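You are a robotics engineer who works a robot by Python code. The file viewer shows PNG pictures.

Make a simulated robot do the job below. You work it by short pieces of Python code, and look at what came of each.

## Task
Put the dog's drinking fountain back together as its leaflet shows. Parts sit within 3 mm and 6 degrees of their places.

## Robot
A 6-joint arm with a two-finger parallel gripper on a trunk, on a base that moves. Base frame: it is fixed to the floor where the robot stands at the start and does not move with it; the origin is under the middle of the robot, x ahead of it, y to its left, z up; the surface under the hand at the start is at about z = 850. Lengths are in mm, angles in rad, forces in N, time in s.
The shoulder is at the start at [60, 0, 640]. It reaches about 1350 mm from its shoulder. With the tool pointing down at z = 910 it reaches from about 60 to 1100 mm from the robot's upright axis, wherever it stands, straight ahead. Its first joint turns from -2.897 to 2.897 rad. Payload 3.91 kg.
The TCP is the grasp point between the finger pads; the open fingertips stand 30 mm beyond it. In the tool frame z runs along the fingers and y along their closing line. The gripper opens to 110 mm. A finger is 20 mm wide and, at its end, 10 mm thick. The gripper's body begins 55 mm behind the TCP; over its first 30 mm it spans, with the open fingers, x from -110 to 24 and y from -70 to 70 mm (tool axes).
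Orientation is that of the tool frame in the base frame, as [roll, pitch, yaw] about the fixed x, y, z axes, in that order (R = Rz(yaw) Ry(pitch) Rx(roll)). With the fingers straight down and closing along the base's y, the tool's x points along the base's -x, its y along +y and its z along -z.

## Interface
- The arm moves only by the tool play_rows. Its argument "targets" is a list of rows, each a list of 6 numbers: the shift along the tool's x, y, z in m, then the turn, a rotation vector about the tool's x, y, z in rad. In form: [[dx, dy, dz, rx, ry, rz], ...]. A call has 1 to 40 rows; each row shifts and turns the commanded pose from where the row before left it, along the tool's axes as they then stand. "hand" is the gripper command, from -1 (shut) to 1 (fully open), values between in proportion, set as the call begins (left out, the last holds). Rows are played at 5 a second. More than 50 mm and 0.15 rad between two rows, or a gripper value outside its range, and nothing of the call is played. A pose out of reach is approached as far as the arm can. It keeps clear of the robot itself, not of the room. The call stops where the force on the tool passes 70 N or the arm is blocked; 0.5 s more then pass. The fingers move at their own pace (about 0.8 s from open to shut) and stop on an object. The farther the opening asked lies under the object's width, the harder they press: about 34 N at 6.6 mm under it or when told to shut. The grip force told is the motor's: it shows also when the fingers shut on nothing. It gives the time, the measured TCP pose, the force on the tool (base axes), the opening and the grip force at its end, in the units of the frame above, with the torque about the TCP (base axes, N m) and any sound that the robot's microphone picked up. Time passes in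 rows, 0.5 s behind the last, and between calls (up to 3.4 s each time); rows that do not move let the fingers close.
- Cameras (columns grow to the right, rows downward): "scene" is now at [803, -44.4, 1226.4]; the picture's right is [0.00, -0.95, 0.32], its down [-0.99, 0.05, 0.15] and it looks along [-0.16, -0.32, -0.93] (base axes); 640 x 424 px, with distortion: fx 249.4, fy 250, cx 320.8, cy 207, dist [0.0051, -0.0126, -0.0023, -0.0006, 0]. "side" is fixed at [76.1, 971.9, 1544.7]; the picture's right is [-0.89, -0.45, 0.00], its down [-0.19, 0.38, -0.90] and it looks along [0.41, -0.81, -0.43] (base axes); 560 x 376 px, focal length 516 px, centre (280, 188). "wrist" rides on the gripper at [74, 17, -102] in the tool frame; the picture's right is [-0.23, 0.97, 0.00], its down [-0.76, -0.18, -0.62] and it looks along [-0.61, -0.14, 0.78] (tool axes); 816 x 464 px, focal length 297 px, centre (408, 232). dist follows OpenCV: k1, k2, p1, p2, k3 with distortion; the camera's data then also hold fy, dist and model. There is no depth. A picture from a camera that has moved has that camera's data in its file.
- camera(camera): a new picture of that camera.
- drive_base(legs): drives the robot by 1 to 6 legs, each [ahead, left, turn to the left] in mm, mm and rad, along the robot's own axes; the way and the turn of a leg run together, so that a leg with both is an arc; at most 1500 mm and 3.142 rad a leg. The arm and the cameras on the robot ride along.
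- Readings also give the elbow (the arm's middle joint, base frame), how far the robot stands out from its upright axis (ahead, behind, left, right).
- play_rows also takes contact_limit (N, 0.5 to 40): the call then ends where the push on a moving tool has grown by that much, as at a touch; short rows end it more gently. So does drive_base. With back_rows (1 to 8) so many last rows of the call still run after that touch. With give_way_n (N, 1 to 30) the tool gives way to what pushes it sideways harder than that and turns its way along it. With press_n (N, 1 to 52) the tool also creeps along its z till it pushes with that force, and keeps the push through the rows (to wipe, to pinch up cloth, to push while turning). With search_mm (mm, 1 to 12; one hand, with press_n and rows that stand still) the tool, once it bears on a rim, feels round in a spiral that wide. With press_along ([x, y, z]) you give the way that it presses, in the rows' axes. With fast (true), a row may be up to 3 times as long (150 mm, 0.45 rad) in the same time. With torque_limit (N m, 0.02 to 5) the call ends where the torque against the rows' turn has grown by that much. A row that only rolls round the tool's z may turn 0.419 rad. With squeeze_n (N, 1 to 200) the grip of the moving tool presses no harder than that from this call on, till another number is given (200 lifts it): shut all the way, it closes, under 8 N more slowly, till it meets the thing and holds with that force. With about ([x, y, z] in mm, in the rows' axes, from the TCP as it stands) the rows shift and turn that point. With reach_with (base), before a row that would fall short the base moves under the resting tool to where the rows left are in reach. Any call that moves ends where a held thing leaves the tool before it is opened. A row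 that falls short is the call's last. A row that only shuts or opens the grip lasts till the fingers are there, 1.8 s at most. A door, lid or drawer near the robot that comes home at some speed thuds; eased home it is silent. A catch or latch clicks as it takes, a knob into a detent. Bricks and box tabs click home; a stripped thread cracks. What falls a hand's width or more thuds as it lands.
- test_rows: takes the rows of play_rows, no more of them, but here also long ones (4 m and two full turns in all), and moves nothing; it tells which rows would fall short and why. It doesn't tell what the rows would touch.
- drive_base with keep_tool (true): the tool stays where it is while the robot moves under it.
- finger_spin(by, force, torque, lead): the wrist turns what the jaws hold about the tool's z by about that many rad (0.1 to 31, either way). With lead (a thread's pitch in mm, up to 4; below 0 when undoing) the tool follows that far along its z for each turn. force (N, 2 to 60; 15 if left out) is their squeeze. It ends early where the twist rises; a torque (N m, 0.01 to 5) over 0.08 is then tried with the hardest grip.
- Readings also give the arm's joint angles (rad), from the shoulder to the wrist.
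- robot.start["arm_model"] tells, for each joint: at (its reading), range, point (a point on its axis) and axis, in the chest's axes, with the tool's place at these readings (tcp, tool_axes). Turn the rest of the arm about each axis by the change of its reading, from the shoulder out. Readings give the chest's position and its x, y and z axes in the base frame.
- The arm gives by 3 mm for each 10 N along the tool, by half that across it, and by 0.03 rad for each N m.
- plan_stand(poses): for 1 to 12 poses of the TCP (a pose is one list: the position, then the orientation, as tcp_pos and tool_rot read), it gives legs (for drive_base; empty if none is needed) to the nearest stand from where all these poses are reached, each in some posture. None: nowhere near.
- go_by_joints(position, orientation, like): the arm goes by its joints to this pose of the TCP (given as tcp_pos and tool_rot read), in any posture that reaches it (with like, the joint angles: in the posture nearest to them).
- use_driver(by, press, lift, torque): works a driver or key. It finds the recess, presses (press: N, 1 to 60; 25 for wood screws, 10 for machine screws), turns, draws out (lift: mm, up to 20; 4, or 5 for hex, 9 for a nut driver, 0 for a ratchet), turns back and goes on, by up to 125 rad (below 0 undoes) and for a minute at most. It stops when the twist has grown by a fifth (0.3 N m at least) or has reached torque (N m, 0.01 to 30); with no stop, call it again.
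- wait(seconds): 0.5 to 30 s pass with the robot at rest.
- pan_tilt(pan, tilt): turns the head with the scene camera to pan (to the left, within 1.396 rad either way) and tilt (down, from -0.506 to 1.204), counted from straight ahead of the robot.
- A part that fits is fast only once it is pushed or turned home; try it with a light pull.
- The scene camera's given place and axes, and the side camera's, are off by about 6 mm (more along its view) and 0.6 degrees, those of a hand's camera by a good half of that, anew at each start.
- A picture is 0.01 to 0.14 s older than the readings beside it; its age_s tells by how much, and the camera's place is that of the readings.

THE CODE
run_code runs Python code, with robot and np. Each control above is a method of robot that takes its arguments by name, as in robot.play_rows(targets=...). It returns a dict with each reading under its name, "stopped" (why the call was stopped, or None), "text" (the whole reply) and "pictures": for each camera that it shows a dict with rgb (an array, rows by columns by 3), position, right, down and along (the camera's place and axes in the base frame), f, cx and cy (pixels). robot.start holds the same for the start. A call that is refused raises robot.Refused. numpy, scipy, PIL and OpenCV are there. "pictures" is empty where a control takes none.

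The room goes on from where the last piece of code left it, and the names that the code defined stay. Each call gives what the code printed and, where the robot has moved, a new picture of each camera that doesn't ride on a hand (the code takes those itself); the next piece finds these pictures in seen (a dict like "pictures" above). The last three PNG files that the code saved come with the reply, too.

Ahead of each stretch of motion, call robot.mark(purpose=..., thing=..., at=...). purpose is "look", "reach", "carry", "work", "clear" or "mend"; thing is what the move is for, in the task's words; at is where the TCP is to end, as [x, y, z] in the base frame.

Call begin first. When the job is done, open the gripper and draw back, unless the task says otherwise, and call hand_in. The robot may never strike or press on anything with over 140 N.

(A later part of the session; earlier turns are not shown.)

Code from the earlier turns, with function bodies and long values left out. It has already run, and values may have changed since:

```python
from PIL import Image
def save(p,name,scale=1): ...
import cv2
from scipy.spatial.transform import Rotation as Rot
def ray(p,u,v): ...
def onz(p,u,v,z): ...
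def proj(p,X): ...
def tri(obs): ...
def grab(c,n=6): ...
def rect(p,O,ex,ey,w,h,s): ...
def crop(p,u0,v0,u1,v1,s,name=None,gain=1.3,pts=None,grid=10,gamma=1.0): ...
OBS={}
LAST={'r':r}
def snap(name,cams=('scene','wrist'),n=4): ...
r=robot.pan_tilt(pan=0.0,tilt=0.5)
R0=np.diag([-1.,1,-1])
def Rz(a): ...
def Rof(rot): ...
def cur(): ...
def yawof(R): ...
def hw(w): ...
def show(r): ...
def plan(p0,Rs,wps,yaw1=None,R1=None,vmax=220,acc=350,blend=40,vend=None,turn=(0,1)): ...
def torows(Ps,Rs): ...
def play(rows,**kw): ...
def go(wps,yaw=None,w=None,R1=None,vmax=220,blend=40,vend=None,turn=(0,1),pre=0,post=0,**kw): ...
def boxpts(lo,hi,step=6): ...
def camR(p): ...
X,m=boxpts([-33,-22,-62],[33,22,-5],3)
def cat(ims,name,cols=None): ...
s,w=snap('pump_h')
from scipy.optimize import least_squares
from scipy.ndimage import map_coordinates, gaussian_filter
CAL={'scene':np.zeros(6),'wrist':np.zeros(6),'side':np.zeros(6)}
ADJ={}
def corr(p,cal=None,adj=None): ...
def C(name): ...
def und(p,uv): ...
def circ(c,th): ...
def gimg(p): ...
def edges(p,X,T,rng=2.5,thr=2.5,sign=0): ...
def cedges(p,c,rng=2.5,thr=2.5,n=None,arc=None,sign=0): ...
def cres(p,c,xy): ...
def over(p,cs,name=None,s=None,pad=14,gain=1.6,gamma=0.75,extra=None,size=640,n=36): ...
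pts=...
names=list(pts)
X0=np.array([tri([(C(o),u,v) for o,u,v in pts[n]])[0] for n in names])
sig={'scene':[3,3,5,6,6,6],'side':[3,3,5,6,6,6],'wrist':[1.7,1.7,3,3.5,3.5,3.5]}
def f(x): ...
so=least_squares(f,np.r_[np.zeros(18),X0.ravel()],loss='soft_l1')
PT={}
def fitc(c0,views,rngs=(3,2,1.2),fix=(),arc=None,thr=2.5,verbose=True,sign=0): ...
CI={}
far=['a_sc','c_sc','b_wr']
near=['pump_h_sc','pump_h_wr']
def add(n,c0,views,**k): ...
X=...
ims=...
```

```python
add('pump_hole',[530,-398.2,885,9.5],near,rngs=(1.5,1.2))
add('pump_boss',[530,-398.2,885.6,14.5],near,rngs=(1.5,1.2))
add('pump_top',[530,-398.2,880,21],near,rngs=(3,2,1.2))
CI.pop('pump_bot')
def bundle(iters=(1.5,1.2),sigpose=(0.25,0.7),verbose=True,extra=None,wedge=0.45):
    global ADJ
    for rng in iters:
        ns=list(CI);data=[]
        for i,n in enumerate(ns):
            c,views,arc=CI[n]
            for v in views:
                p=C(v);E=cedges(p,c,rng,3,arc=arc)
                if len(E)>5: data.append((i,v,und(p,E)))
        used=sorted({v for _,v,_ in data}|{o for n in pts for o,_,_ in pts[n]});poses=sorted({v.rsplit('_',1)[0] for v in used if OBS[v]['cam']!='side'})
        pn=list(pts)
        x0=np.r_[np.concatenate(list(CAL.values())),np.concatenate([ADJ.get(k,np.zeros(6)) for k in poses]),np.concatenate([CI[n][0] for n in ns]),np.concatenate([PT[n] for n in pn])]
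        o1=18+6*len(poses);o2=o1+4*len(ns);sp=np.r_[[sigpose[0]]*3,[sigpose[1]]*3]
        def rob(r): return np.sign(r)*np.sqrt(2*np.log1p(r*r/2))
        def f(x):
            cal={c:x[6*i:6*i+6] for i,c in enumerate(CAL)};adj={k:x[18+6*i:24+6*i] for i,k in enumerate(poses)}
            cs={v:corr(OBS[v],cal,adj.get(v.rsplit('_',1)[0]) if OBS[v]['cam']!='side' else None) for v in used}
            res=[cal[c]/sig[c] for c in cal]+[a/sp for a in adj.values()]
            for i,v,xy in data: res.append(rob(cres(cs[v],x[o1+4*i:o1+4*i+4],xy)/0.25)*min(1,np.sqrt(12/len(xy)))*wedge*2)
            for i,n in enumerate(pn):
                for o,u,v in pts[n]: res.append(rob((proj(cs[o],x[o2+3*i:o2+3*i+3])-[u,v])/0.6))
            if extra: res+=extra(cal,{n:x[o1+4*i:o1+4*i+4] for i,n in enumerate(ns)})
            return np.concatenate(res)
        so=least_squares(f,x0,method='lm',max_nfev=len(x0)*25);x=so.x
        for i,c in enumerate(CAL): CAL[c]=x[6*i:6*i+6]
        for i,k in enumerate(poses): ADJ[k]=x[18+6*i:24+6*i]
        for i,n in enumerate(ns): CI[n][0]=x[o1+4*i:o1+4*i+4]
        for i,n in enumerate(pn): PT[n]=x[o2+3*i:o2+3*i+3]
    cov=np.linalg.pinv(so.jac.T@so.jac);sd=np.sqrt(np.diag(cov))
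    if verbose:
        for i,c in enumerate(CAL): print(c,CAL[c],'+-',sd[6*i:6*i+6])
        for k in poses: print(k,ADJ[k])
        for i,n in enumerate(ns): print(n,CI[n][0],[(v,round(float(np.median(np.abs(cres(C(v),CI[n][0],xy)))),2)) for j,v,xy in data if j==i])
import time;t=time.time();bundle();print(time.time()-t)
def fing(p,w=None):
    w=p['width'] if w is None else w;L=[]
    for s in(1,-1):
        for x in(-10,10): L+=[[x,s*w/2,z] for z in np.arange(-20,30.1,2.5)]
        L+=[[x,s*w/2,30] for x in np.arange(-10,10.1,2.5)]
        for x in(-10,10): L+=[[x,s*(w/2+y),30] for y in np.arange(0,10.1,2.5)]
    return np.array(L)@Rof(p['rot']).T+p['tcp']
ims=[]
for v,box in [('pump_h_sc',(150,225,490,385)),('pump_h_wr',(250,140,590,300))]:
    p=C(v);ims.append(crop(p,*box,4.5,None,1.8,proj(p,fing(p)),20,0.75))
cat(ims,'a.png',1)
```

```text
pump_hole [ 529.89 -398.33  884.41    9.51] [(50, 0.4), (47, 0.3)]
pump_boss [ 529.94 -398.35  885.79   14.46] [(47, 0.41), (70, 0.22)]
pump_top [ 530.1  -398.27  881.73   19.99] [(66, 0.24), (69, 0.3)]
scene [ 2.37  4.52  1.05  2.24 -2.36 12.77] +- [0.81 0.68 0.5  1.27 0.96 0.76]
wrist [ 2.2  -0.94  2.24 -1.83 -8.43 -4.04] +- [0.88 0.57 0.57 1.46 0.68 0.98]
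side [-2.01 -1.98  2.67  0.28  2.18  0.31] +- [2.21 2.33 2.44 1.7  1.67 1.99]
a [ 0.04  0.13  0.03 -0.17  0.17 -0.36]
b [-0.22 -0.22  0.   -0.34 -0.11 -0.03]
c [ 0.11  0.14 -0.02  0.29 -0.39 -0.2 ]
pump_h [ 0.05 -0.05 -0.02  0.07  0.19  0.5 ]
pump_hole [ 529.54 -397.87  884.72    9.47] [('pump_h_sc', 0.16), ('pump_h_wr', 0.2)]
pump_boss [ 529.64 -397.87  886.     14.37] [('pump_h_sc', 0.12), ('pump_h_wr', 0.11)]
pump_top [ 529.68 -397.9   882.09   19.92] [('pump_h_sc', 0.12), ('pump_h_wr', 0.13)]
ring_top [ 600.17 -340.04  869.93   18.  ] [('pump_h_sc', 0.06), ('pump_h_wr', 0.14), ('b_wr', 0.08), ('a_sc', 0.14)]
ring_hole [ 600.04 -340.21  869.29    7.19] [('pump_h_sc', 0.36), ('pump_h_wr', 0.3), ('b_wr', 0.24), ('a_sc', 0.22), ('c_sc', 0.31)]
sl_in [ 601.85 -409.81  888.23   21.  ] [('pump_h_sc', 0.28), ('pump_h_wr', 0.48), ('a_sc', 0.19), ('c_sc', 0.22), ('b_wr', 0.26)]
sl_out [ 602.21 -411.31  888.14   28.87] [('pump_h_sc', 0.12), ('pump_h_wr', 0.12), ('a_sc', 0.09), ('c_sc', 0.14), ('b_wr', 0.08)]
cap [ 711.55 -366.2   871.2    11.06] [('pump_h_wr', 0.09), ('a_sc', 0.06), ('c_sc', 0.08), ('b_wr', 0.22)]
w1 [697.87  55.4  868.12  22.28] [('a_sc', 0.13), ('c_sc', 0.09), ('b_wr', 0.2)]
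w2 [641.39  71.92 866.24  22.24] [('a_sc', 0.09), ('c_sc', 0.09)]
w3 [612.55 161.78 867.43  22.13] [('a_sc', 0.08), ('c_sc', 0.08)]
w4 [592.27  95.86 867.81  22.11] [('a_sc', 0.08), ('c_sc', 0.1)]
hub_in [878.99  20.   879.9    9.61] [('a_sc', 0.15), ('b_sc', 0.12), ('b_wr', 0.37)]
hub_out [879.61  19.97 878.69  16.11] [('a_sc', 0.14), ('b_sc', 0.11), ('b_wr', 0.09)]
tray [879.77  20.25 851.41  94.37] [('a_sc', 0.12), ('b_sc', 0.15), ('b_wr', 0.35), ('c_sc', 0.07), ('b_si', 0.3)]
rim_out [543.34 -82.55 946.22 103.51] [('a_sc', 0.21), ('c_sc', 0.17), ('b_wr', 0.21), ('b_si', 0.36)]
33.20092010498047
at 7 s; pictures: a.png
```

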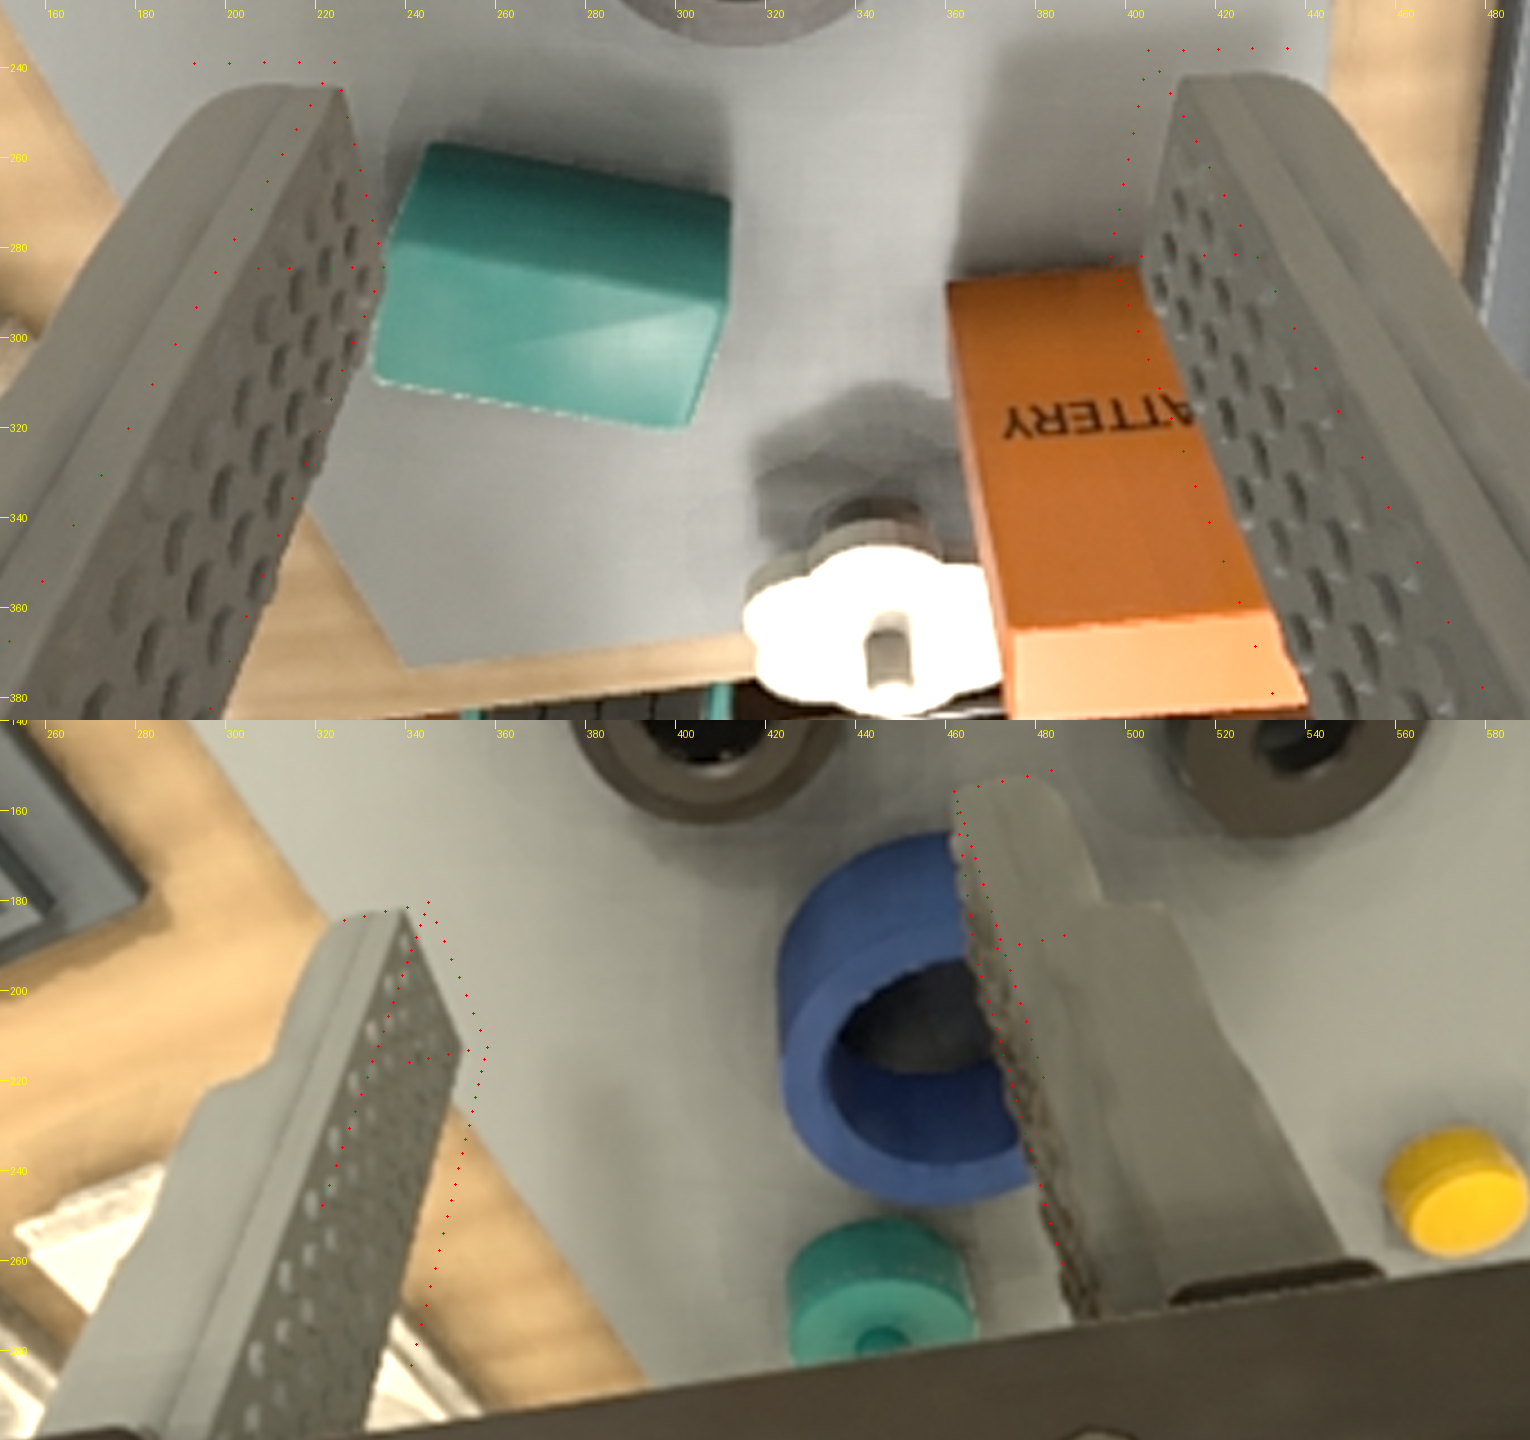

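```python
ims=[]
for v,cs in [('pump_h_sc',[(226,244),(235,286),(412,242),(404,285)]),('pump_h_wr',[(340,182),(353,213),(462,156)]),('c_sc',[(146,247),(163,288),(490,243),(476,284)]),('c_wr',[(291,193),(307,221),(520,145),(520,180)])]:
    for u,w_ in cs: ims.append(crop(OBS[v],u-12,w_-12,u+12,w_+12,16,None,1.8,None,5,0.75))
cat(ims,'a.png',4)
```

```text
at 7 s; pictures: a.png
```

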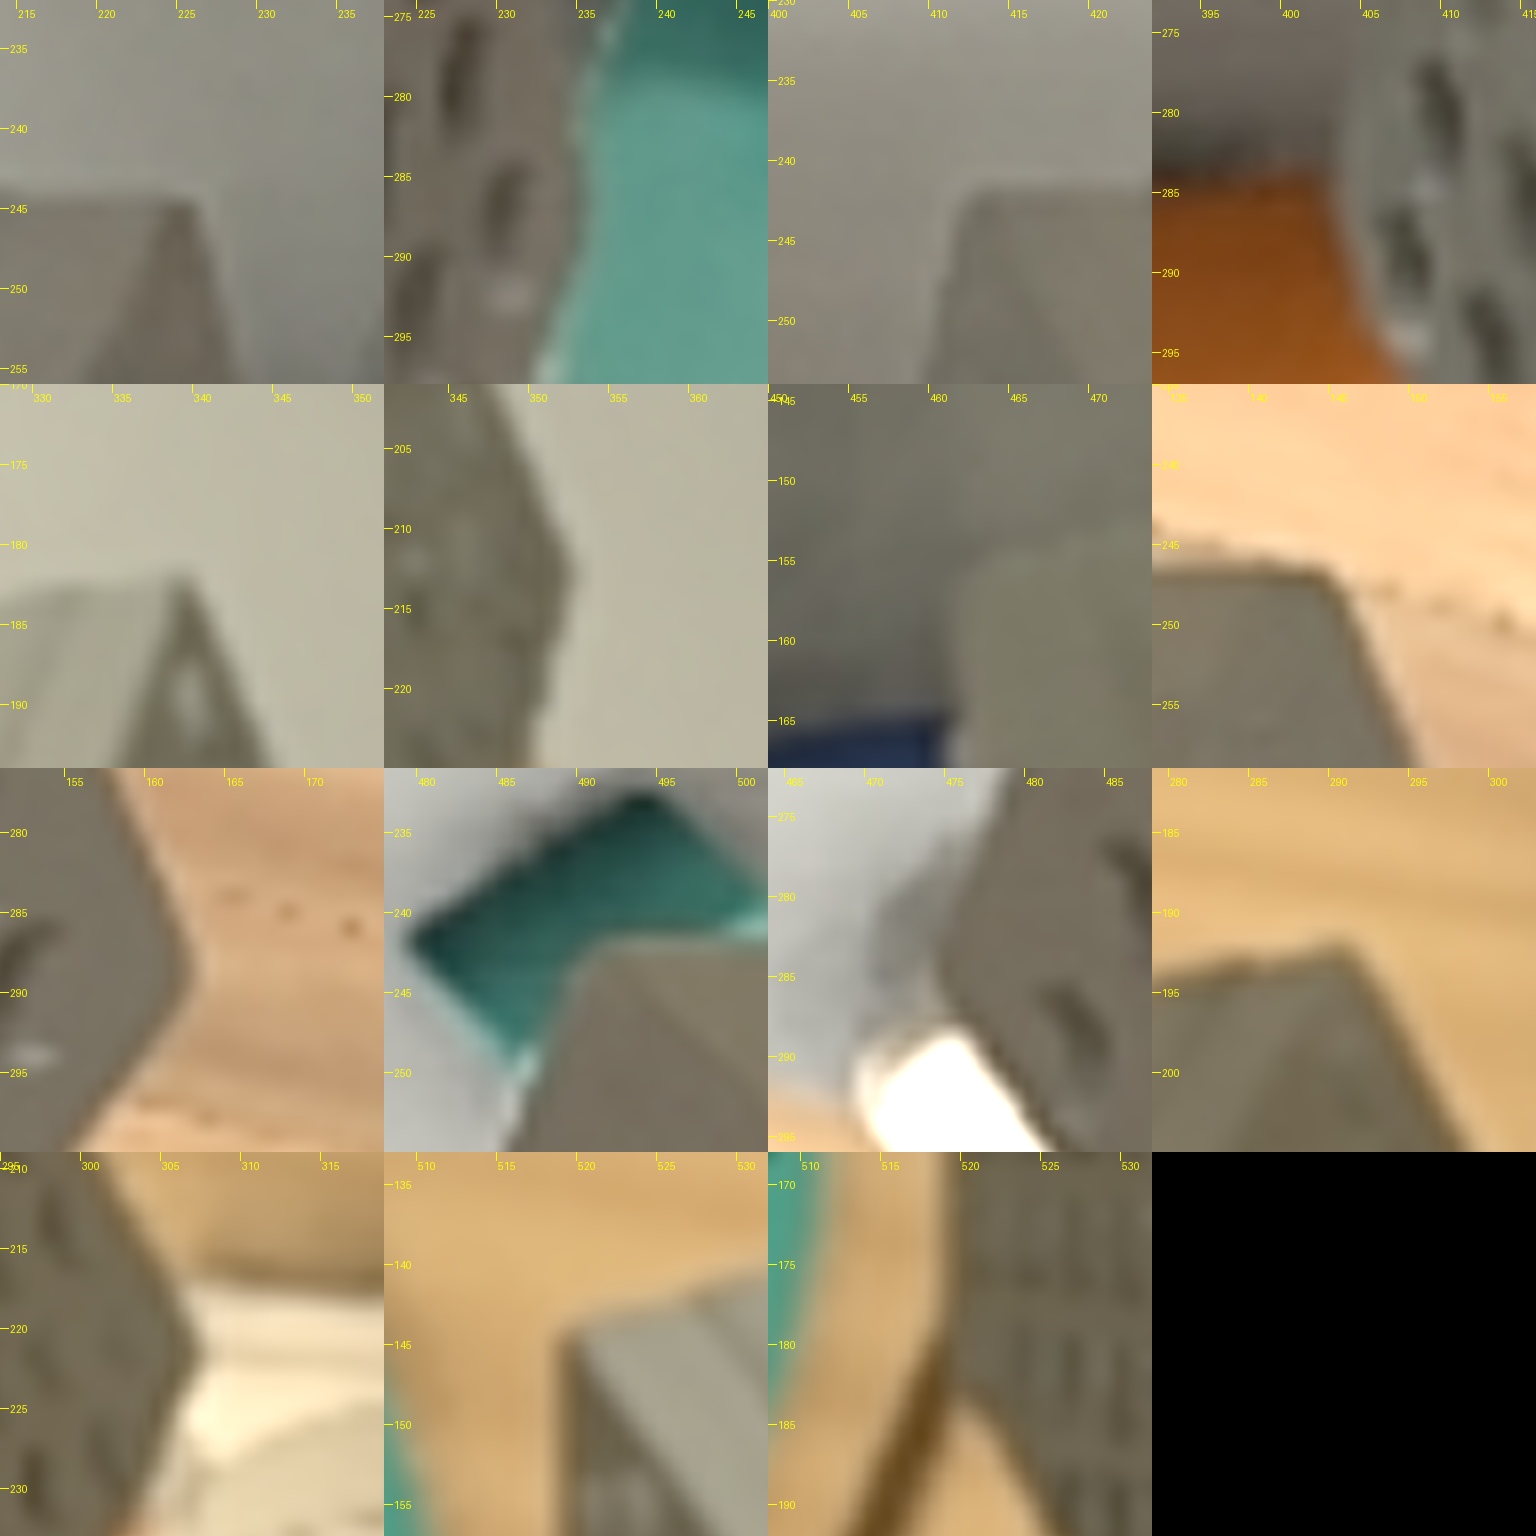

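```python
FC=[('pump_h_sc',1,-1,226.2,244.5),('pump_h_sc',1,1,235.8,287.5),('pump_h_sc',-1,-1,412.3,242.1),('pump_h_sc',-1,1,403.0,284.5),
('pump_h_wr',-1,1,339.9,181.7),('pump_h_wr',-1,-1,352.9,212.7),('pump_h_wr',1,1,461.2,156.2),
('c_sc',1,-1,145.3,246.6),('c_sc',1,1,163.4,289.2),('c_sc',-1,-1,490.6,242.2),('c_sc',-1,1,474.0,284.7),
('c_wr',-1,1,291.3,191.8),('c_wr',-1,-1,307.6,221.5),('c_wr',1,1,519.1,144),('c_wr',1,-1,519,179)]
FP=np.array([9.3,0.5,0.])
SAMEZ=[['w1','w2','w3','w4']];SAMEP=[['m2a','matc1','matc2','matc3']]
def bundle(iters=(1.2,),sigpose=(0.25,0.7),verbose=True,wedge=0.9):
    global FP
    for rng in iters:
        ns=list(CI);pn=list(pts);data=[]
        for n in ns:
            c,views,arc=CI[n]
            for v in views:
                p=C(v);E=cedges(p,c,rng,3,arc=arc)
                if len(E)>5: data.append((n,v,und(p,E)))
        used=sorted({v for _,v,_ in data}|{o for n in pts for o,_,_ in pts[n]});pk=lambda v:v.rsplit('_',1)[0]
        poses=sorted({pk(v) for v in used if OBS[v]['cam']!='side'})
        V={('cal',c):CAL[c].copy() for c in CAL};V.update({('adj',k):ADJ.get(k,np.zeros(6)).copy() for k in poses});V.update({('c',n):CI[n][0].copy() for n in ns});V.update({('p',n):PT[n].copy() for n in pn});V[('f',0)]=FP.copy()
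        sp=np.r_[[sigpose[0]]*3,[sigpose[1]]*3];B=[]
        def camf(v):
            p={k:x for k,x in OBS[v].items() if k not in('rgb','f32','g')}
            if p['cam']=='side': return [('cal','side')],lambda a:corr(p,{'side':a[0]})
            return [('cal',p['cam']),('adj',pk(v))],lambda a:corr(p,{p['cam']:a[0]},a[1])
        for c in CAL: B.append(([('cal',c)],lambda a,c=c:a[0]/sig[c],0,1))
        for k in poses: B.append(([('adj',k)],lambda a:a[0]/sp,0,1))
        B.append(([('f',0)],lambda a:(a[0]-[9.5,0.3,0])/[1,1,0.3],0,1))
        for n,v,xy in data:
            ks,cf=camf(v);B.append(([('c',n)]+ks,lambda a,cf=cf,xy=xy:cres(cf(a[1:]),a[0],xy)/0.25,1,wedge*min(1,np.sqrt(12/len(xy)))))
        for n in pn:
            for o,u,v in pts[n]:
                ks,cf=camf(o);B.append(([('p',n)]+ks,lambda a,cf=cf,u=u,v=v:(proj(cf(a[1:]),a[0])-[u,v])/0.6,1,1))
        def fres(p,cal,fp,sy,sx,u,v): return proj(corr(p,{p['cam']:cal}),Rof(p['rot'])@[sx*fp[0],sy*(p['width']/2+fp[1]),30+fp[2]]+p['tcp'])-[u,v]
        for o,sy,sx,u,v in FC: B.append(([('cal',OBS[o]['cam']),('f',0)],lambda a,o=o,z=(sy,sx,u,v):fres(OBS[o],a[0],a[1],*z)/0.5,1,1))
        for kind,gs,s_ in(('c',SAMEZ,0.15),('p',SAMEP,0.3)):
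            for g in gs: B.append(([(kind,n) for n in g],lambda a,s_=s_:(np.array([x[2] for x in a])-np.mean([x[2] for x in a]))/s_,0,1))
        off={};N=0
        for k in V: off[k]=N;N+=len(V[k])
        for it in range(6):
            H=np.eye(N)*1e-4;g=np.zeros(N)
            for ks,fn,robust,wt in B:
                a=[V[k] for k in ks];r0=fn(a);J=[];idx=[]
                for i,k in enumerate(ks):
                    for j in range(len(V[k])):
                        b=list(a);b[i]=a[i].copy();b[i][j]+=1e-3;J.append((fn(b)-r0)/1e-3);idx.append(off[k]+j)
                J=np.array(J).T;W_=wt**2*(1/(1+r0*r0/2) if robust else np.ones(len(r0)))
                H[np.ix_(idx,idx)]+=J.T@(J*W_[:,None]);g[idx]+=J.T@(r0*W_)
            dx=-np.linalg.solve(H,g)
            for k in V: V[k]=V[k]+dx[off[k]:off[k]+len(V[k])]
        for (kind,n),x in V.items():
            if kind=='cal': CAL[n]=x
            elif kind=='adj': ADJ[n]=x
            elif kind=='c': CI[n][0]=x
            elif kind=='p': PT[n]=x
            else: FP=x
    sd=np.sqrt(np.diag(np.linalg.inv(H)))
    for c in CAL: print(c,CAL[c],'+-',sd[off[('cal',c)]:][:6])
    print('finger',FP,np.array([fres(OBS[o],CAL[OBS[o]['cam']],FP,*z) for o,*z in FC]).ravel())
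    if verbose:
        for k in poses: print(k,ADJ[k])
        for n in ns: print(n,CI[n][0],[(v,round(float(np.median(np.abs(cres(C(v),CI[n][0],xy)))),2)) for j,v,xy in data if j==n])
t=time.time();bundle((1.5,1.2));print(time.time()-t,{k:PT[k] for k in SAMEP[0]})
```

```text
scene [ 0.94  3.08  0.28  3.99 -1.08 12.07] +- [0.1  0.18 0.28 1.   0.73 0.59]
wrist [ 3.96 -0.23  2.84 -3.09 -8.68 -5.08] +- [0.15 0.31 0.3  1.2  0.62 0.77]
side [-2.37 -2.11  2.43  0.21  1.02  1.73] +- [2.16 2.2  2.21 1.62 1.56 1.78]
finger [9.39 1.1  0.08] [ 0.22  0.05  0.5  -0.91 -0.8  -0.14  0.09 -0.3   0.01 -1.59 -0.11 -2.38
 -0.04 -1.78 -7.14 -0.06 -6.22  0.12  0.23  0.1   0.02  0.65  0.19  1.
 -0.05  0.32  1.4   0.98  1.37  2.15]
a [ 0.02  0.15  0.11 -0.01  0.15 -0.28]
b [-0.05 -0.25 -0.08 -0.39 -0.46 -0.03]
c [-0.03  0.12  0.    0.12  0.01 -0.17]
pump_h [ 0.04 -0.01 -0.04  0.17  0.22  0.5 ]
pump_hole [ 531.64 -397.6   884.29    9.5 ] [('pump_h_sc', 0.13), ('pump_h_wr', 0.18)]
pump_boss [ 531.73 -397.6   885.58   14.41] [('pump_h_sc', 0.15), ('pump_h_wr', 0.14)]
pump_top [ 531.77 -397.64  881.64   19.97] [('pump_h_sc', 0.12), ('pump_h_wr', 0.12)]
ring_top [ 602.37 -339.6   869.48   18.04] [('pump_h_sc', 0.08), ('pump_h_wr', 0.13), ('b_wr', 0.08), ('a_sc', 0.16)]
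ring_hole [ 602.22 -339.79  868.87    7.2 ] [('pump_h_sc', 0.39), ('pump_h_wr', 0.3), ('b_wr', 0.25), ('a_sc', 0.22), ('c_sc', 0.31)]
sl_in [ 604.05 -409.5   887.88   21.02] [('pump_h_sc', 0.29), ('pump_h_wr', 0.52), ('a_sc', 0.18), ('c_sc', 0.22), ('b_wr', 0.28)]
sl_out [ 604.47 -410.99  887.82   28.93] [('pump_h_sc', 0.11), ('pump_h_wr', 0.13), ('a_sc', 0.09), ('c_sc', 0.14), ('b_wr', 0.1)]
cap [ 713.91 -365.72  870.92   11.08] [('pump_h_wr', 0.09), ('a_sc', 0.05), ('c_sc', 0.14), ('b_wr', 0.2)]
w1 [699.8   56.39 868.09  22.26] [('a_sc', 0.13), ('c_sc', 0.09), ('b_wr', 0.22)]
w2 [644.07  72.24 868.07  22.1 ] [('a_sc', 0.1), ('c_sc', 0.09)]
w3 [614.78 162.11 868.08  22.05] [('a_sc', 0.07), ('c_sc', 0.08)]
w4 [594.43  96.51 868.08  22.06] [('a_sc', 0.08), ('c_sc', 0.1)]
hub_in [880.74  21.19 880.74   9.6 ] [('a_sc', 0.15), ('b_sc', 0.13), ('b_wr', 0.29)]
hub_out [881.38  21.18 879.31  16.1 ] [('a_sc', 0.14), ('b_sc', 0.1), ('b_wr', 0.08)]
tray [881.66  21.42 851.95  94.33] [('a_sc', 0.11), ('b_sc', 0.17), ('b_wr', 0.34), ('c_sc', 0.09), ('b_si', 0.33)]
rim_out [545.31 -81.71 945.99 103.49] [('a_sc', 0.17), ('c_sc', 0.17), ('b_wr', 0.23), ('b_si', 0.37)]
1.7123873233795166 {'m2a': array([811.14, 136.5 , 855.99]), 'matc1': array([ 787.44, -370.25,  856.03]), 'matc2': array([ 395.89, -221.77,  856.03]), 'matc3': array([ 326.64, -407.03,  856.04])}
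at 7 s; pictures: none, as the robot has not moved
```

```python
np.set_printoptions(precision=3,suppress=True)
for v in ['c_sc','pump_h_sc','b_wr','c_wr','pump_h_wr']:
    p=OBS[v];R=Rof(p['rot']);print(v,R.T@(p['position']-p['tcp']),Rot.from_matrix(R.T@camR(p)).as_rotvec()*1000,p['width'])
r=robot.camera(camera='wrist');print({k:v for k,v in r.items() if k!='pictures'})
for v in ['c_wr','pump_h_wr']:
    g=OBS[v]['f32'];print(g.shape)
ims=[crop(OBS[v],470,280,640,330,8,None,2.5,None,10,0.75) for v in ['c_wr','pump_h_wr']]
cat(ims,'a.png',1)
print(LAST['r']['text'])
```

```text
c_sc [-60.436  -0.756 -32.72 ] [ -387.973   392.531 -1536.46 ] 110.0
pump_h_sc [-61.191   0.429 -34.776] [ -386.579   390.068 -1534.576] 58.2
Traceback (most recent call last):
  File "code13", line 4, in <module>
    p=OBS[v];R=Rof(p['rot']);print(v,R.T@(p['position']-p['tcp']),Rot.from_matrix(R.T@camR(p)).as_rotvec()*1000,p['width'])
                                                                                                                ~^^^^^^^^^
KeyError: 'width'
at 7 s; pictures: none, as the robot has not moved
```

```python
for v in ['c_wr','pump_h_wr']:
    p=OBS[v];R=Rof(p['rot']);print(v,R.T@(p['position']-p['tcp']),Rot.from_matrix(R.T@camR(p)).as_rotvec()*1000,p['width'],p['position'])
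r=robot.camera(camera='wrist');print({k:v for k,v in r.items() if k!='pictures'});print({k:v for k,v in r['pictures']['wrist'].items() if k!='rgb'})
p=robot.start['pictures'];print(p.keys())
print(LAST['r']['text'])
print(OBS['pump_h_sc']['position'],seen['scene']['position'],robot.camera(camera='scene')['pictures']['scene']['position'])
```

```text
c_wr [  74.829   16.62  -100.977] [-478.797 -602.752 1722.556] 110.0 [ 635.2    4.6 1291.9]
pump_h_wr [  74.964   17.169 -103.289] [-480.282 -605.968 1723.845] 58.2 [ 478.5 -349.1 1068.6]
{'stopped': None, 'text': 'taken', 'taken': ''}
{'position': array([ 478.5, -349.1, 1068.6]), 'right': array([0.698, 0.716, 0.004]), 'down': array([ 0.556, -0.546,  0.627]), 'along': array([ 0.451, -0.435, -0.779]), 'f': 297.2, 'cx': 408.0, 'cy': 232.0, 'age_s': 0.081}
dict_keys(['scene', 'wrist', 'side'])
time: 7.3
tcp_pos: [534.2, -402.3, 965.4]
tool_rot: [3.138, 0.002, 2.599]
ft_force: [0.0, 0.9, -0.2]
moment: [0.02, -0.01, 0.0]
gripper_width: 58.2
gripper_force: 0.1
joint angles: [0.705, 0.042, 0.0, 1.716, 0.003, 1.377, -0.162]
elbow: [114.9, -46.2, 1228.3]
joints allow a turn about the tool's z of: [3.142, -2.793]
robot x, y, heading: [-1.4, 3.7, -0.0]
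stands out: [646.0, 305.0, 305.0, 488.0]
chest position: [62.3, -0.5, 639.9]
chest axes: [[1.0, 0.0, -0.0027], [0.0, 1.0, 0.0015], [0.0027, -0.0015, 1.0]]
head pan, tilt: [-0.002, 0.497]
[ 586.7 -433.6 1000.3] [ 586.7 -433.6 1000.3] [ 586.7 -433.6 1000.3]
at 7 s; pictures: none, as the robot has not moved
```

```python
r=robot.wait(seconds=0.5);show(r);print(r['tool_rot'],r['joint angles']);LAST['r']=r
for c in('wrist','scene'):
    p=robot.camera(camera=c)['pictures'][c];R=Rof(r['tool_rot']);print(c,p['position'],R.T@(p['position']-r['tcp_pos']),Rot.from_matrix(R.T@camR(p)).as_rotvec()*1000)
for k in('c','pump_h'):
    a,b=OBS[k+'_wr'],OBS[k+'_sc'];print(camR(a).T@(b['position']-a['position']),Rot.from_matrix(camR(a).T@camR(b)).as_rotvec()*1000)
```

```text
t 7.8 tcp [534.3, -402.3, 965.3] yaw -0.543 zax [0.0036, 0.002] F [0.2, 0.0, -0.4] M [0.0, -0.01, 0.0] w 58.2 gf 0.0 stopped None
    mean force: [-0.04, -0.26, 0.19]
[3.138, 0.002, 2.599] [0.705, 0.042, 0.0, 1.716, 0.003, 1.377, -0.162]
wrist [ 478.6 -349.1 1068.5] [  74.964   17.169 -103.289] [-480.196 -605.599 1723.839]
scene [ 586.8 -433.6 1000.2] [-61.191   0.429 -34.776] [ -386.796   390.175 -1534.706]
[ 13.678  63.523 137.961] [   25.806 -1608.869  2427.305]
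[ 14.785  63.521 138.775] [   26.856 -1609.659  2427.138]
at 8 s; pictures: scene, side
```

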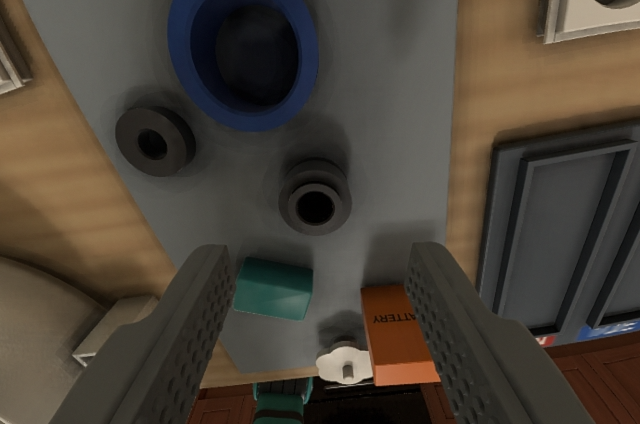

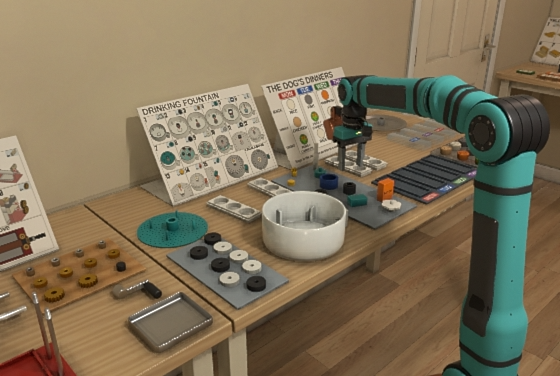

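```python
np.set_printoptions(precision=2,suppress=True)
MNT={}
for c,sfx in(('wrist','_wr'),('scene','_sc')):
    ps=[OBS[k+sfx] for k in('c','pump_h')]
    MNT[c]=(np.mean([Rof(p['rot']).T@(p['position']-p['tcp']) for p in ps],0),Rot.from_matrix([Rof(p['rot']).T@camR(p) for p in ps]).mean().as_matrix())
print(MNT['wrist'][0],MNT['scene'][0])
def rigid(ps,verbose=True):
    ps=[p for p in ps if p['cam'] in MNT]
    Rs=[Rof(ps[0]['rot'])]+[camR(p)@MNT[p['cam']][1].T for p in ps];R=Rot.from_matrix(Rs).mean().as_matrix()
    ts=[ps[0]['tcp']]+[p['position']-R@MNT[p['cam']][0] for p in ps];t=np.mean(ts,0)
    if verbose: print('   pose spread',(np.array(ts)-t).round(1).tolist())
    for p in ps:
        p['raw']=(p['position'],camR(p),p['tcp'],p['rot'])
        p['tcp']=t;p['rot']=Rot.from_matrix(R).as_euler('xyz');p['position']=t+R@MNT[p['cam']][0];Rc=R@MNT[p['cam']][1];p['right'],p['down'],p['along']=Rc.T
for k in('c','pump_h'): rigid([OBS[k+'_sc'],OBS[k+'_wr']])
# the wrist and side pictures 'b' were taken at the same arm pose as 'c'
for n in CI: CI[n][1]=[{'b_wr':'c_wr'}.get(v,v) for v in CI[n][1]]
for n in pts: pts[n]=[({'b_wr':'c_wr'}.get(o,o),u,v) for o,u,v in pts[n]]
ADJ.clear()
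def snap(name,cams=('scene','wrist'),n=4,head=True):
    out=[]
    for c in cams:
        p=grab(c,n if c!='wrist' else 2*n);p['cam']=c;p['name']=name
        p['tcp']=np.array(LAST['r']['tcp_pos']);p['rot']=np.array(LAST['r']['tool_rot']);p['width']=LAST['r']['gripper_width'];p['g']=gimg(p)
        OBS[name+'_'+c[0:2]]=p;out.append(p)
    rigid([p for p in out if head or p['cam']=='wrist'])
    return out
bundle((1.5,1.2,1.2),sigpose=(0.6,1.2))
print({k:PT[k] for k in SAMEP[0]})
```

```text
[  74.9    16.89 -102.13] [-60.81  -0.16 -33.75]
   pose spread [[0.1, 0.3, 0.7], [-0.3, -0.4, -0.2], [0.1, 0.1, -0.5]]
   pose spread [[-0.3, -0.2, -0.7], [0.4, 0.2, 0.2], [-0.2, 0.0, 0.5]]
scene [ 0.31  3.01  0.26  3.28 -1.77 10.15] +- [0.12 0.2  0.31 1.31 1.02 1.  ]
wrist [ 3.38 -0.3   2.85 -2.55 -4.91 -4.61] +- [0.19 0.28 0.35 1.43 1.05 0.99]
side [-1.9  -1.84  1.22  0.11  0.64  1.52] +- [2.21 2.2  2.61 1.62 1.6  1.86]
finger [9.45 0.88 0.01] [-0.39  0.45  0.03  0.16 -0.15  0.79  0.35  1.25  0.2  -0.11  0.13 -0.55
  0.27 -0.08  0.01 -1.01  0.08 -0.98  1.65 -0.43  1.38 -0.01  0.76 -0.13
  0.5  -0.7  -0.26  0.08 -0.22  1.25]
a [ 0.12  0.2   0.36 -0.13  0.03 -0.91]
b [ 0.26  0.05 -0.4   0.19 -0.35  0.26]
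c [-0.62 -0.26  0.05 -0.69 -0.26 -0.2 ]
pump_h [ 0.15  0.03 -0.07  0.12  0.21  1.02]
pump_hole [ 531.7  -397.14  884.19    9.48] [('pump_h_sc', 0.13), ('pump_h_wr', 0.14)]
pump_boss [ 531.79 -397.13  885.44   14.38] [('pump_h_sc', 0.14), ('pump_h_wr', 0.13)]
pump_top [ 531.83 -397.17  881.55   19.94] [('pump_h_sc', 0.13), ('pump_h_wr', 0.14)]
ring_top [ 602.25 -338.96  869.44   18.01] [('pump_h_sc', 0.06), ('pump_h_wr', 0.12), ('c_wr', 0.12), ('a_sc', 0.16)]
ring_hole [ 602.15 -339.09  868.81    7.13] [('pump_h_sc', 0.33), ('pump_h_wr', 0.28), ('c_wr', 0.26), ('a_sc', 0.19), ('c_sc', 0.29)]
sl_in [ 604.03 -408.85  887.68   21.01] [('pump_h_sc', 0.32), ('pump_h_wr', 0.5), ('a_sc', 0.17), ('c_sc', 0.24), ('c_wr', 0.32)]
sl_out [ 604.47 -410.32  887.61   28.91] [('pump_h_sc', 0.11), ('pump_h_wr', 0.18), ('a_sc', 0.11), ('c_sc', 0.11), ('c_wr', 0.11)]
cap [ 713.88 -364.87  870.83   11.06] [('pump_h_wr', 0.13), ('a_sc', 0.06), ('c_sc', 0.12), ('c_wr', 0.18)]
w1 [699.3   57.3  867.89  22.31] [('a_sc', 0.14), ('c_sc', 0.1), ('c_wr', 0.2)]
w2 [643.48  73.2  867.87  22.14] [('a_sc', 0.1), ('c_sc', 0.09)]
w3 [614.02 163.25 867.88  22.1 ] [('a_sc', 0.08), ('c_sc', 0.07)]
w4 [593.7   97.49 867.88  22.11] [('a_sc', 0.07), ('c_sc', 0.11)]
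hub_in [880.45  22.16 880.79   9.59] [('a_sc', 0.15), ('b_sc', 0.14), ('c_wr', 0.3)]
hub_out [881.06  22.09 879.62  16.08] [('a_sc', 0.14), ('b_sc', 0.13), ('c_wr', 0.09)]
tray [881.32  22.45 851.94  94.32] [('a_sc', 0.12), ('b_sc', 0.13), ('c_wr', 0.26), ('c_sc', 0.08), ('b_si', 0.32)]
rim_out [544.81 -81.19 945.88 103.65] [('a_sc', 0.15), ('c_sc', 0.19), ('c_wr', 0.1), ('b_si', 0.35)]
{'m2a': array([810.74, 137.61, 855.95]), 'matc1': array([ 787.42, -369.29,  855.99]), 'matc2': array([ 395.38, -221.4 ,  856.  ]), 'matc3': array([ 326.32, -406.74,  856.01])}
at 8 s; pictures: none, as the robot has not moved
```

```python
d,=snap('pump_h',('side',)) if False else [grab('side',6)]
d['cam']='side';d['name']='pump_h';d['tcp']=OBS['pump_h_sc']['tcp'];OBS['pump_h_si']=d
def headov(lo,hi):
    X,m=boxpts(lo,hi,3);ims=[]
    for sc,si in (('c_sc','c_si'),('b_sc','b_si'),('pump_h_sc','pump_h_si')):
        q=C(sc);uv=proj(C(si),X[m>=2]@camR(q).T+q['position']);c=uv.mean(0)
        ims.append(crop(OBS[si],c[0]-32,c[1]-32,c[0]+32,c[1]+32,8,pts=uv))
    return ims
cat(headov([-27,-24,-68],[27,18,-14])+headov([-30,-22,-65],[30,22,-12]),'a.png',3)
```

```text
at 8 s; pictures: a.png
```

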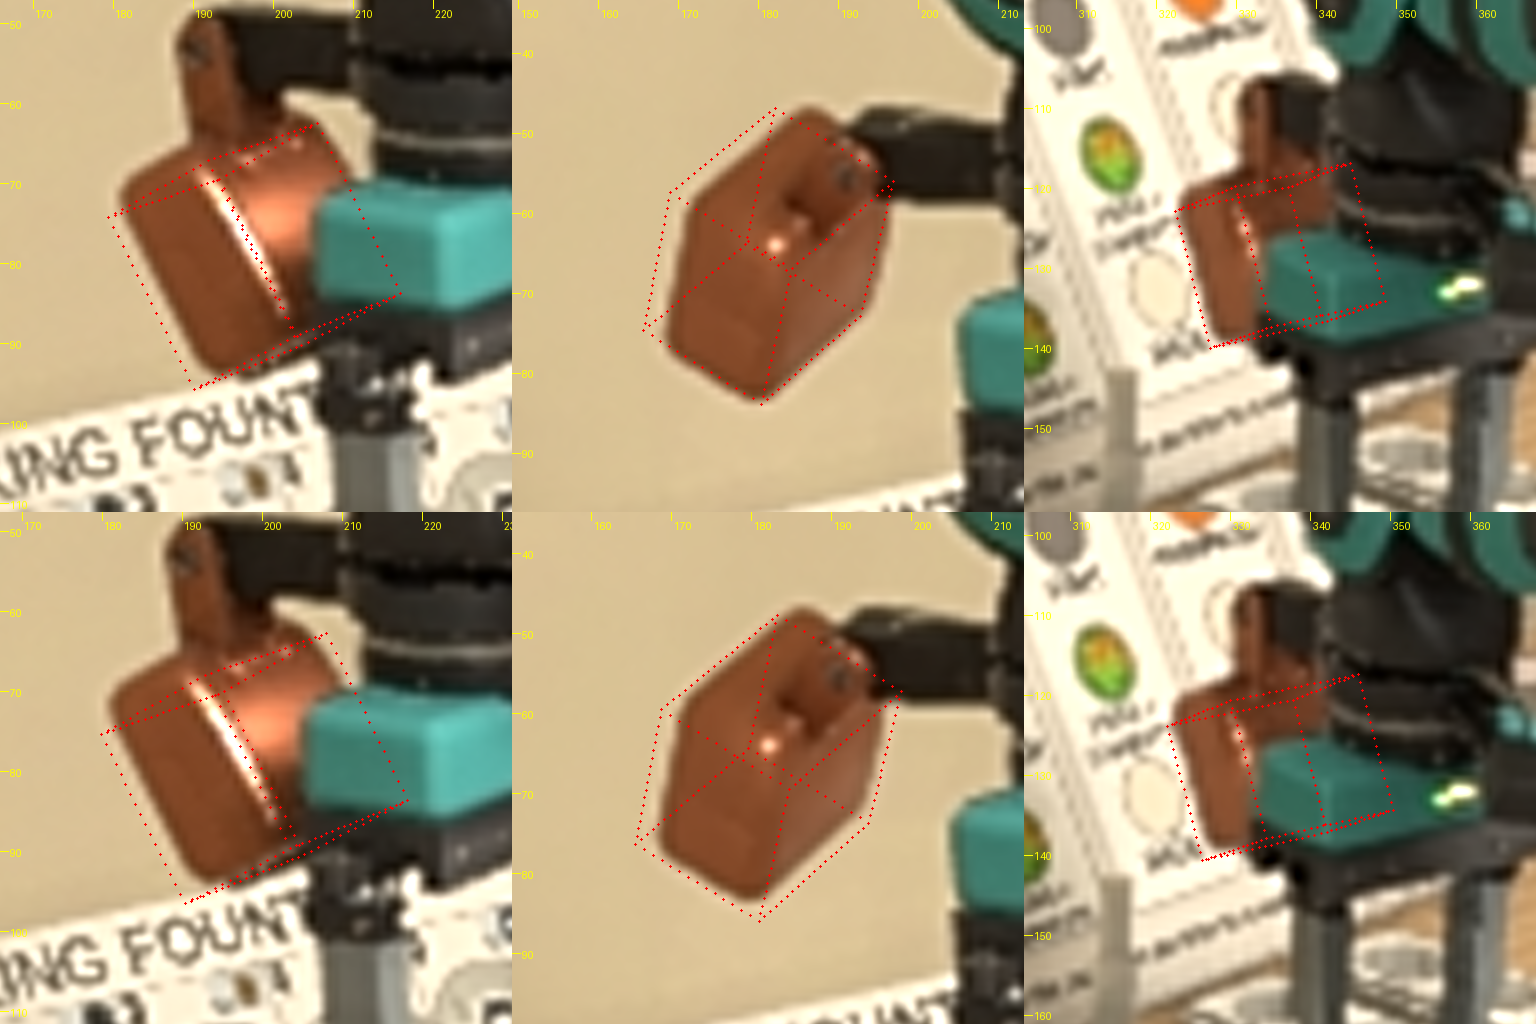

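```python
def pose(name):
    p=OBS[name+'_wr'];a=ADJ.get(name,np.zeros(6))
    return p['tcp']+a[:3],Rot.from_rotvec(a[3:]/1000).as_matrix()@Rof(p['rot'])
def cur():
    if LAST.get('pose') and LAST['pose'][0] is LAST['r']: return pose(LAST['pose'][1])
    r=LAST['r'];return np.array(r['tcp_pos'],float),Rof(r['tool_rot'])
_snap=snap
def snap(name,**k):
    o=_snap(name,**k);LAST['pose']=(LAST['r'],name);return o
LAST['pose']=(LAST['r'],'pump_h')
def show(r):
    R=Rof(r['tool_rot'])
    print('t',r['time'],'tcp',r['tcp_pos'],'yaw %.3f'%yawof(R),'zax',np.round(R[:2,2],4).tolist(),'F',r['ft_force'],'M',r['moment'],'w',r['gripper_width'],'gf',r['gripper_force'],'stopped',r['stopped'])
    known=('time','tcp_pos','tool_rot','ft_force','moment','gripper_','joint angles','elbow','robot x','stands out','chest','head pan','joints allow')
    for l in r['text'].split('\n'):
        if not l.startswith(known): print('   ',l)
Z6=[0.]*6
def grip(sq=20): return play([Z6],hand=-1,squeeze_n=sq)
print(cur()[0])
robot.mark(purpose='reach',thing='black pump',at=[531.8,-397.2,898.5])
go([[531.8,-397.2,925],[531.8,-397.2,898.5]],vmax=120)
s,w=snap('pump_g0')
t,R=cur()
c=fitc([531.8,-397.2,885.5,14.4],['pump_g0_sc','pump_g0_wr'],rngs=(4,2,1.2));print('in tool',R.T@(c[:3]-t))
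c2=fitc([*c[:3],9.6],['pump_g0_sc','pump_g0_wr'],rngs=(3,2,1.2));print('in tool',R.T@(c2[:3]-t))
cat([over(C('pump_g0_'+k),[c,c2],pad=70,size=700) for k in('sc','wr')],'a.png')
```

```text
[ 534.61 -402.1   966.06]
t 9.1 tcp [531.7, -398.8, 898.7] yaw -0.551 zax [-0.0016, -0.0044] F [-0.2, 0.0, 0.3] M [0.0, 0.02, -0.02] w 58.2 gf 0.0 stopped None
   rows 5 miss [-0.1 -1.6  0.2]
   pose spread [[0.2, 0.1, -0.4], [-0.1, 0.1, -0.1], [-0.1, -0.3, 0.5]]
[ 532.19 -397.45  885.6    14.37] [(56, 0.19), (64, 0.11)]
in tool [ 0.2   1.66 13.47]
[ 532.14 -397.38  884.52    9.43] [(69, 0.11), (59, 0.14)]
in tool [ 0.28  1.7  14.54]
at 9 s; pictures: scene, side, a.png
```

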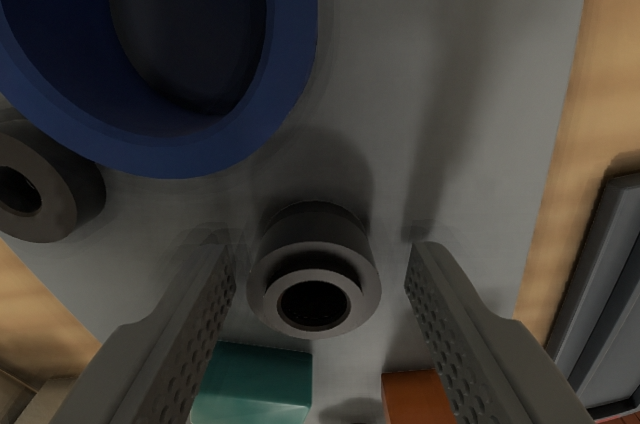

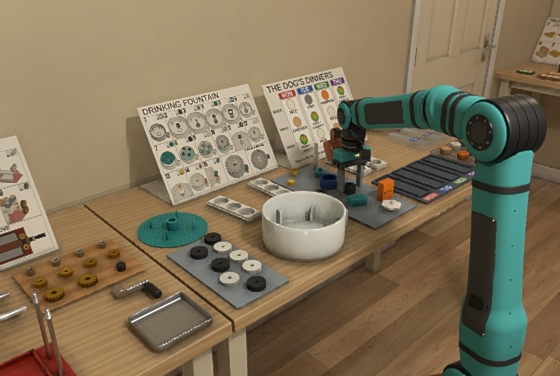

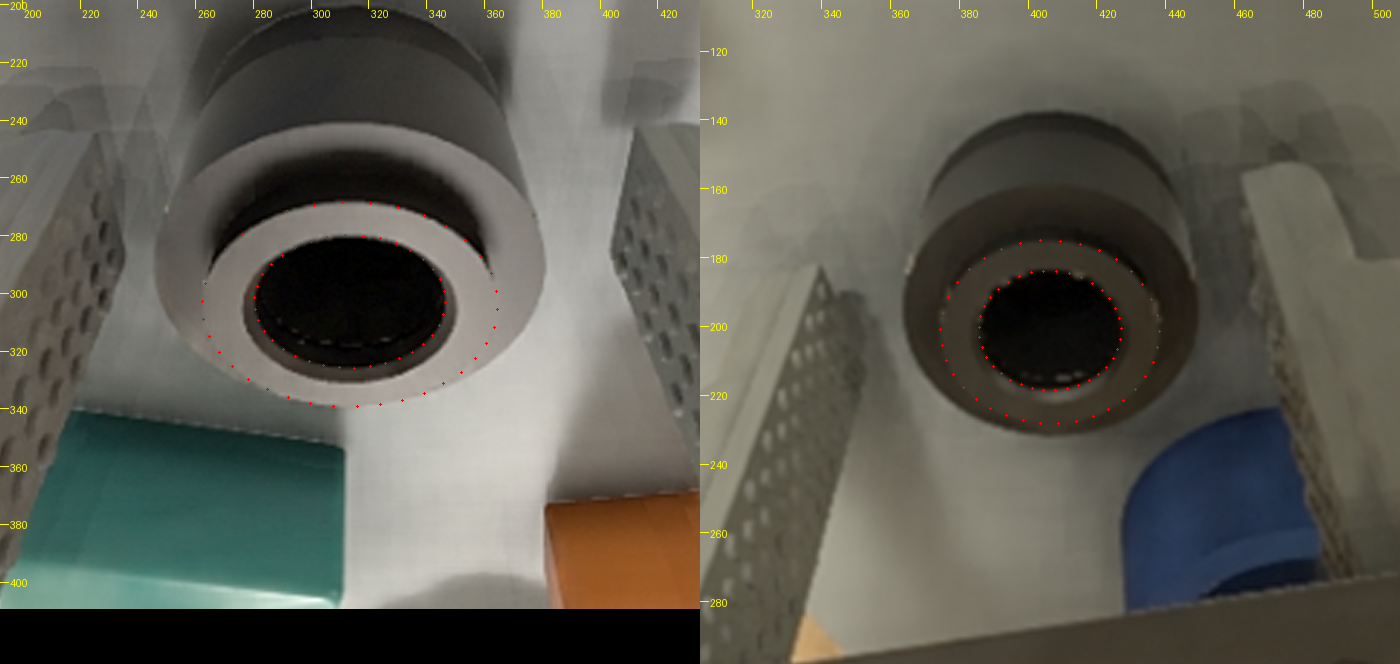

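```python
grip(20)
robot.mark(purpose='carry',thing='black pump',at=[545,-81,958])
go([[532,-398,1020],[545,-81,1020],[545,-81,958]],yaw=-0.2,blend=[70,45])
s,w=snap('pump_p')
save(s,'a.png',2);save(w,'b.png',2)
```

```text
t 10.6 tcp [532.1, -398.3, 898.2] yaw -0.551 zax [-0.0063, -0.0027] F [0.2, -1.1, -0.7] M [0.01, -0.03, 0.0] w 38.6 gf 20.0 stopped None
    mean force: [0.09, 0.02, -0.17]
t 14.6 tcp [543.3, -79.9, 956.8] yaw -0.196 zax [0.0085, -0.0033] F [0.1, 0.1, -1.2] M [-0.04, 0.01, -0.05] w 38.6 gf 19.5 stopped None
   rows 14 miss [-1.7  1.1 -1.2]
   pose spread [[-0.4, -1.2, -0.1], [-0.1, -0.5, 0.7], [0.5, 1.6, -0.6]]
at 15 s; pictures: scene, side, a.png, b.png
```

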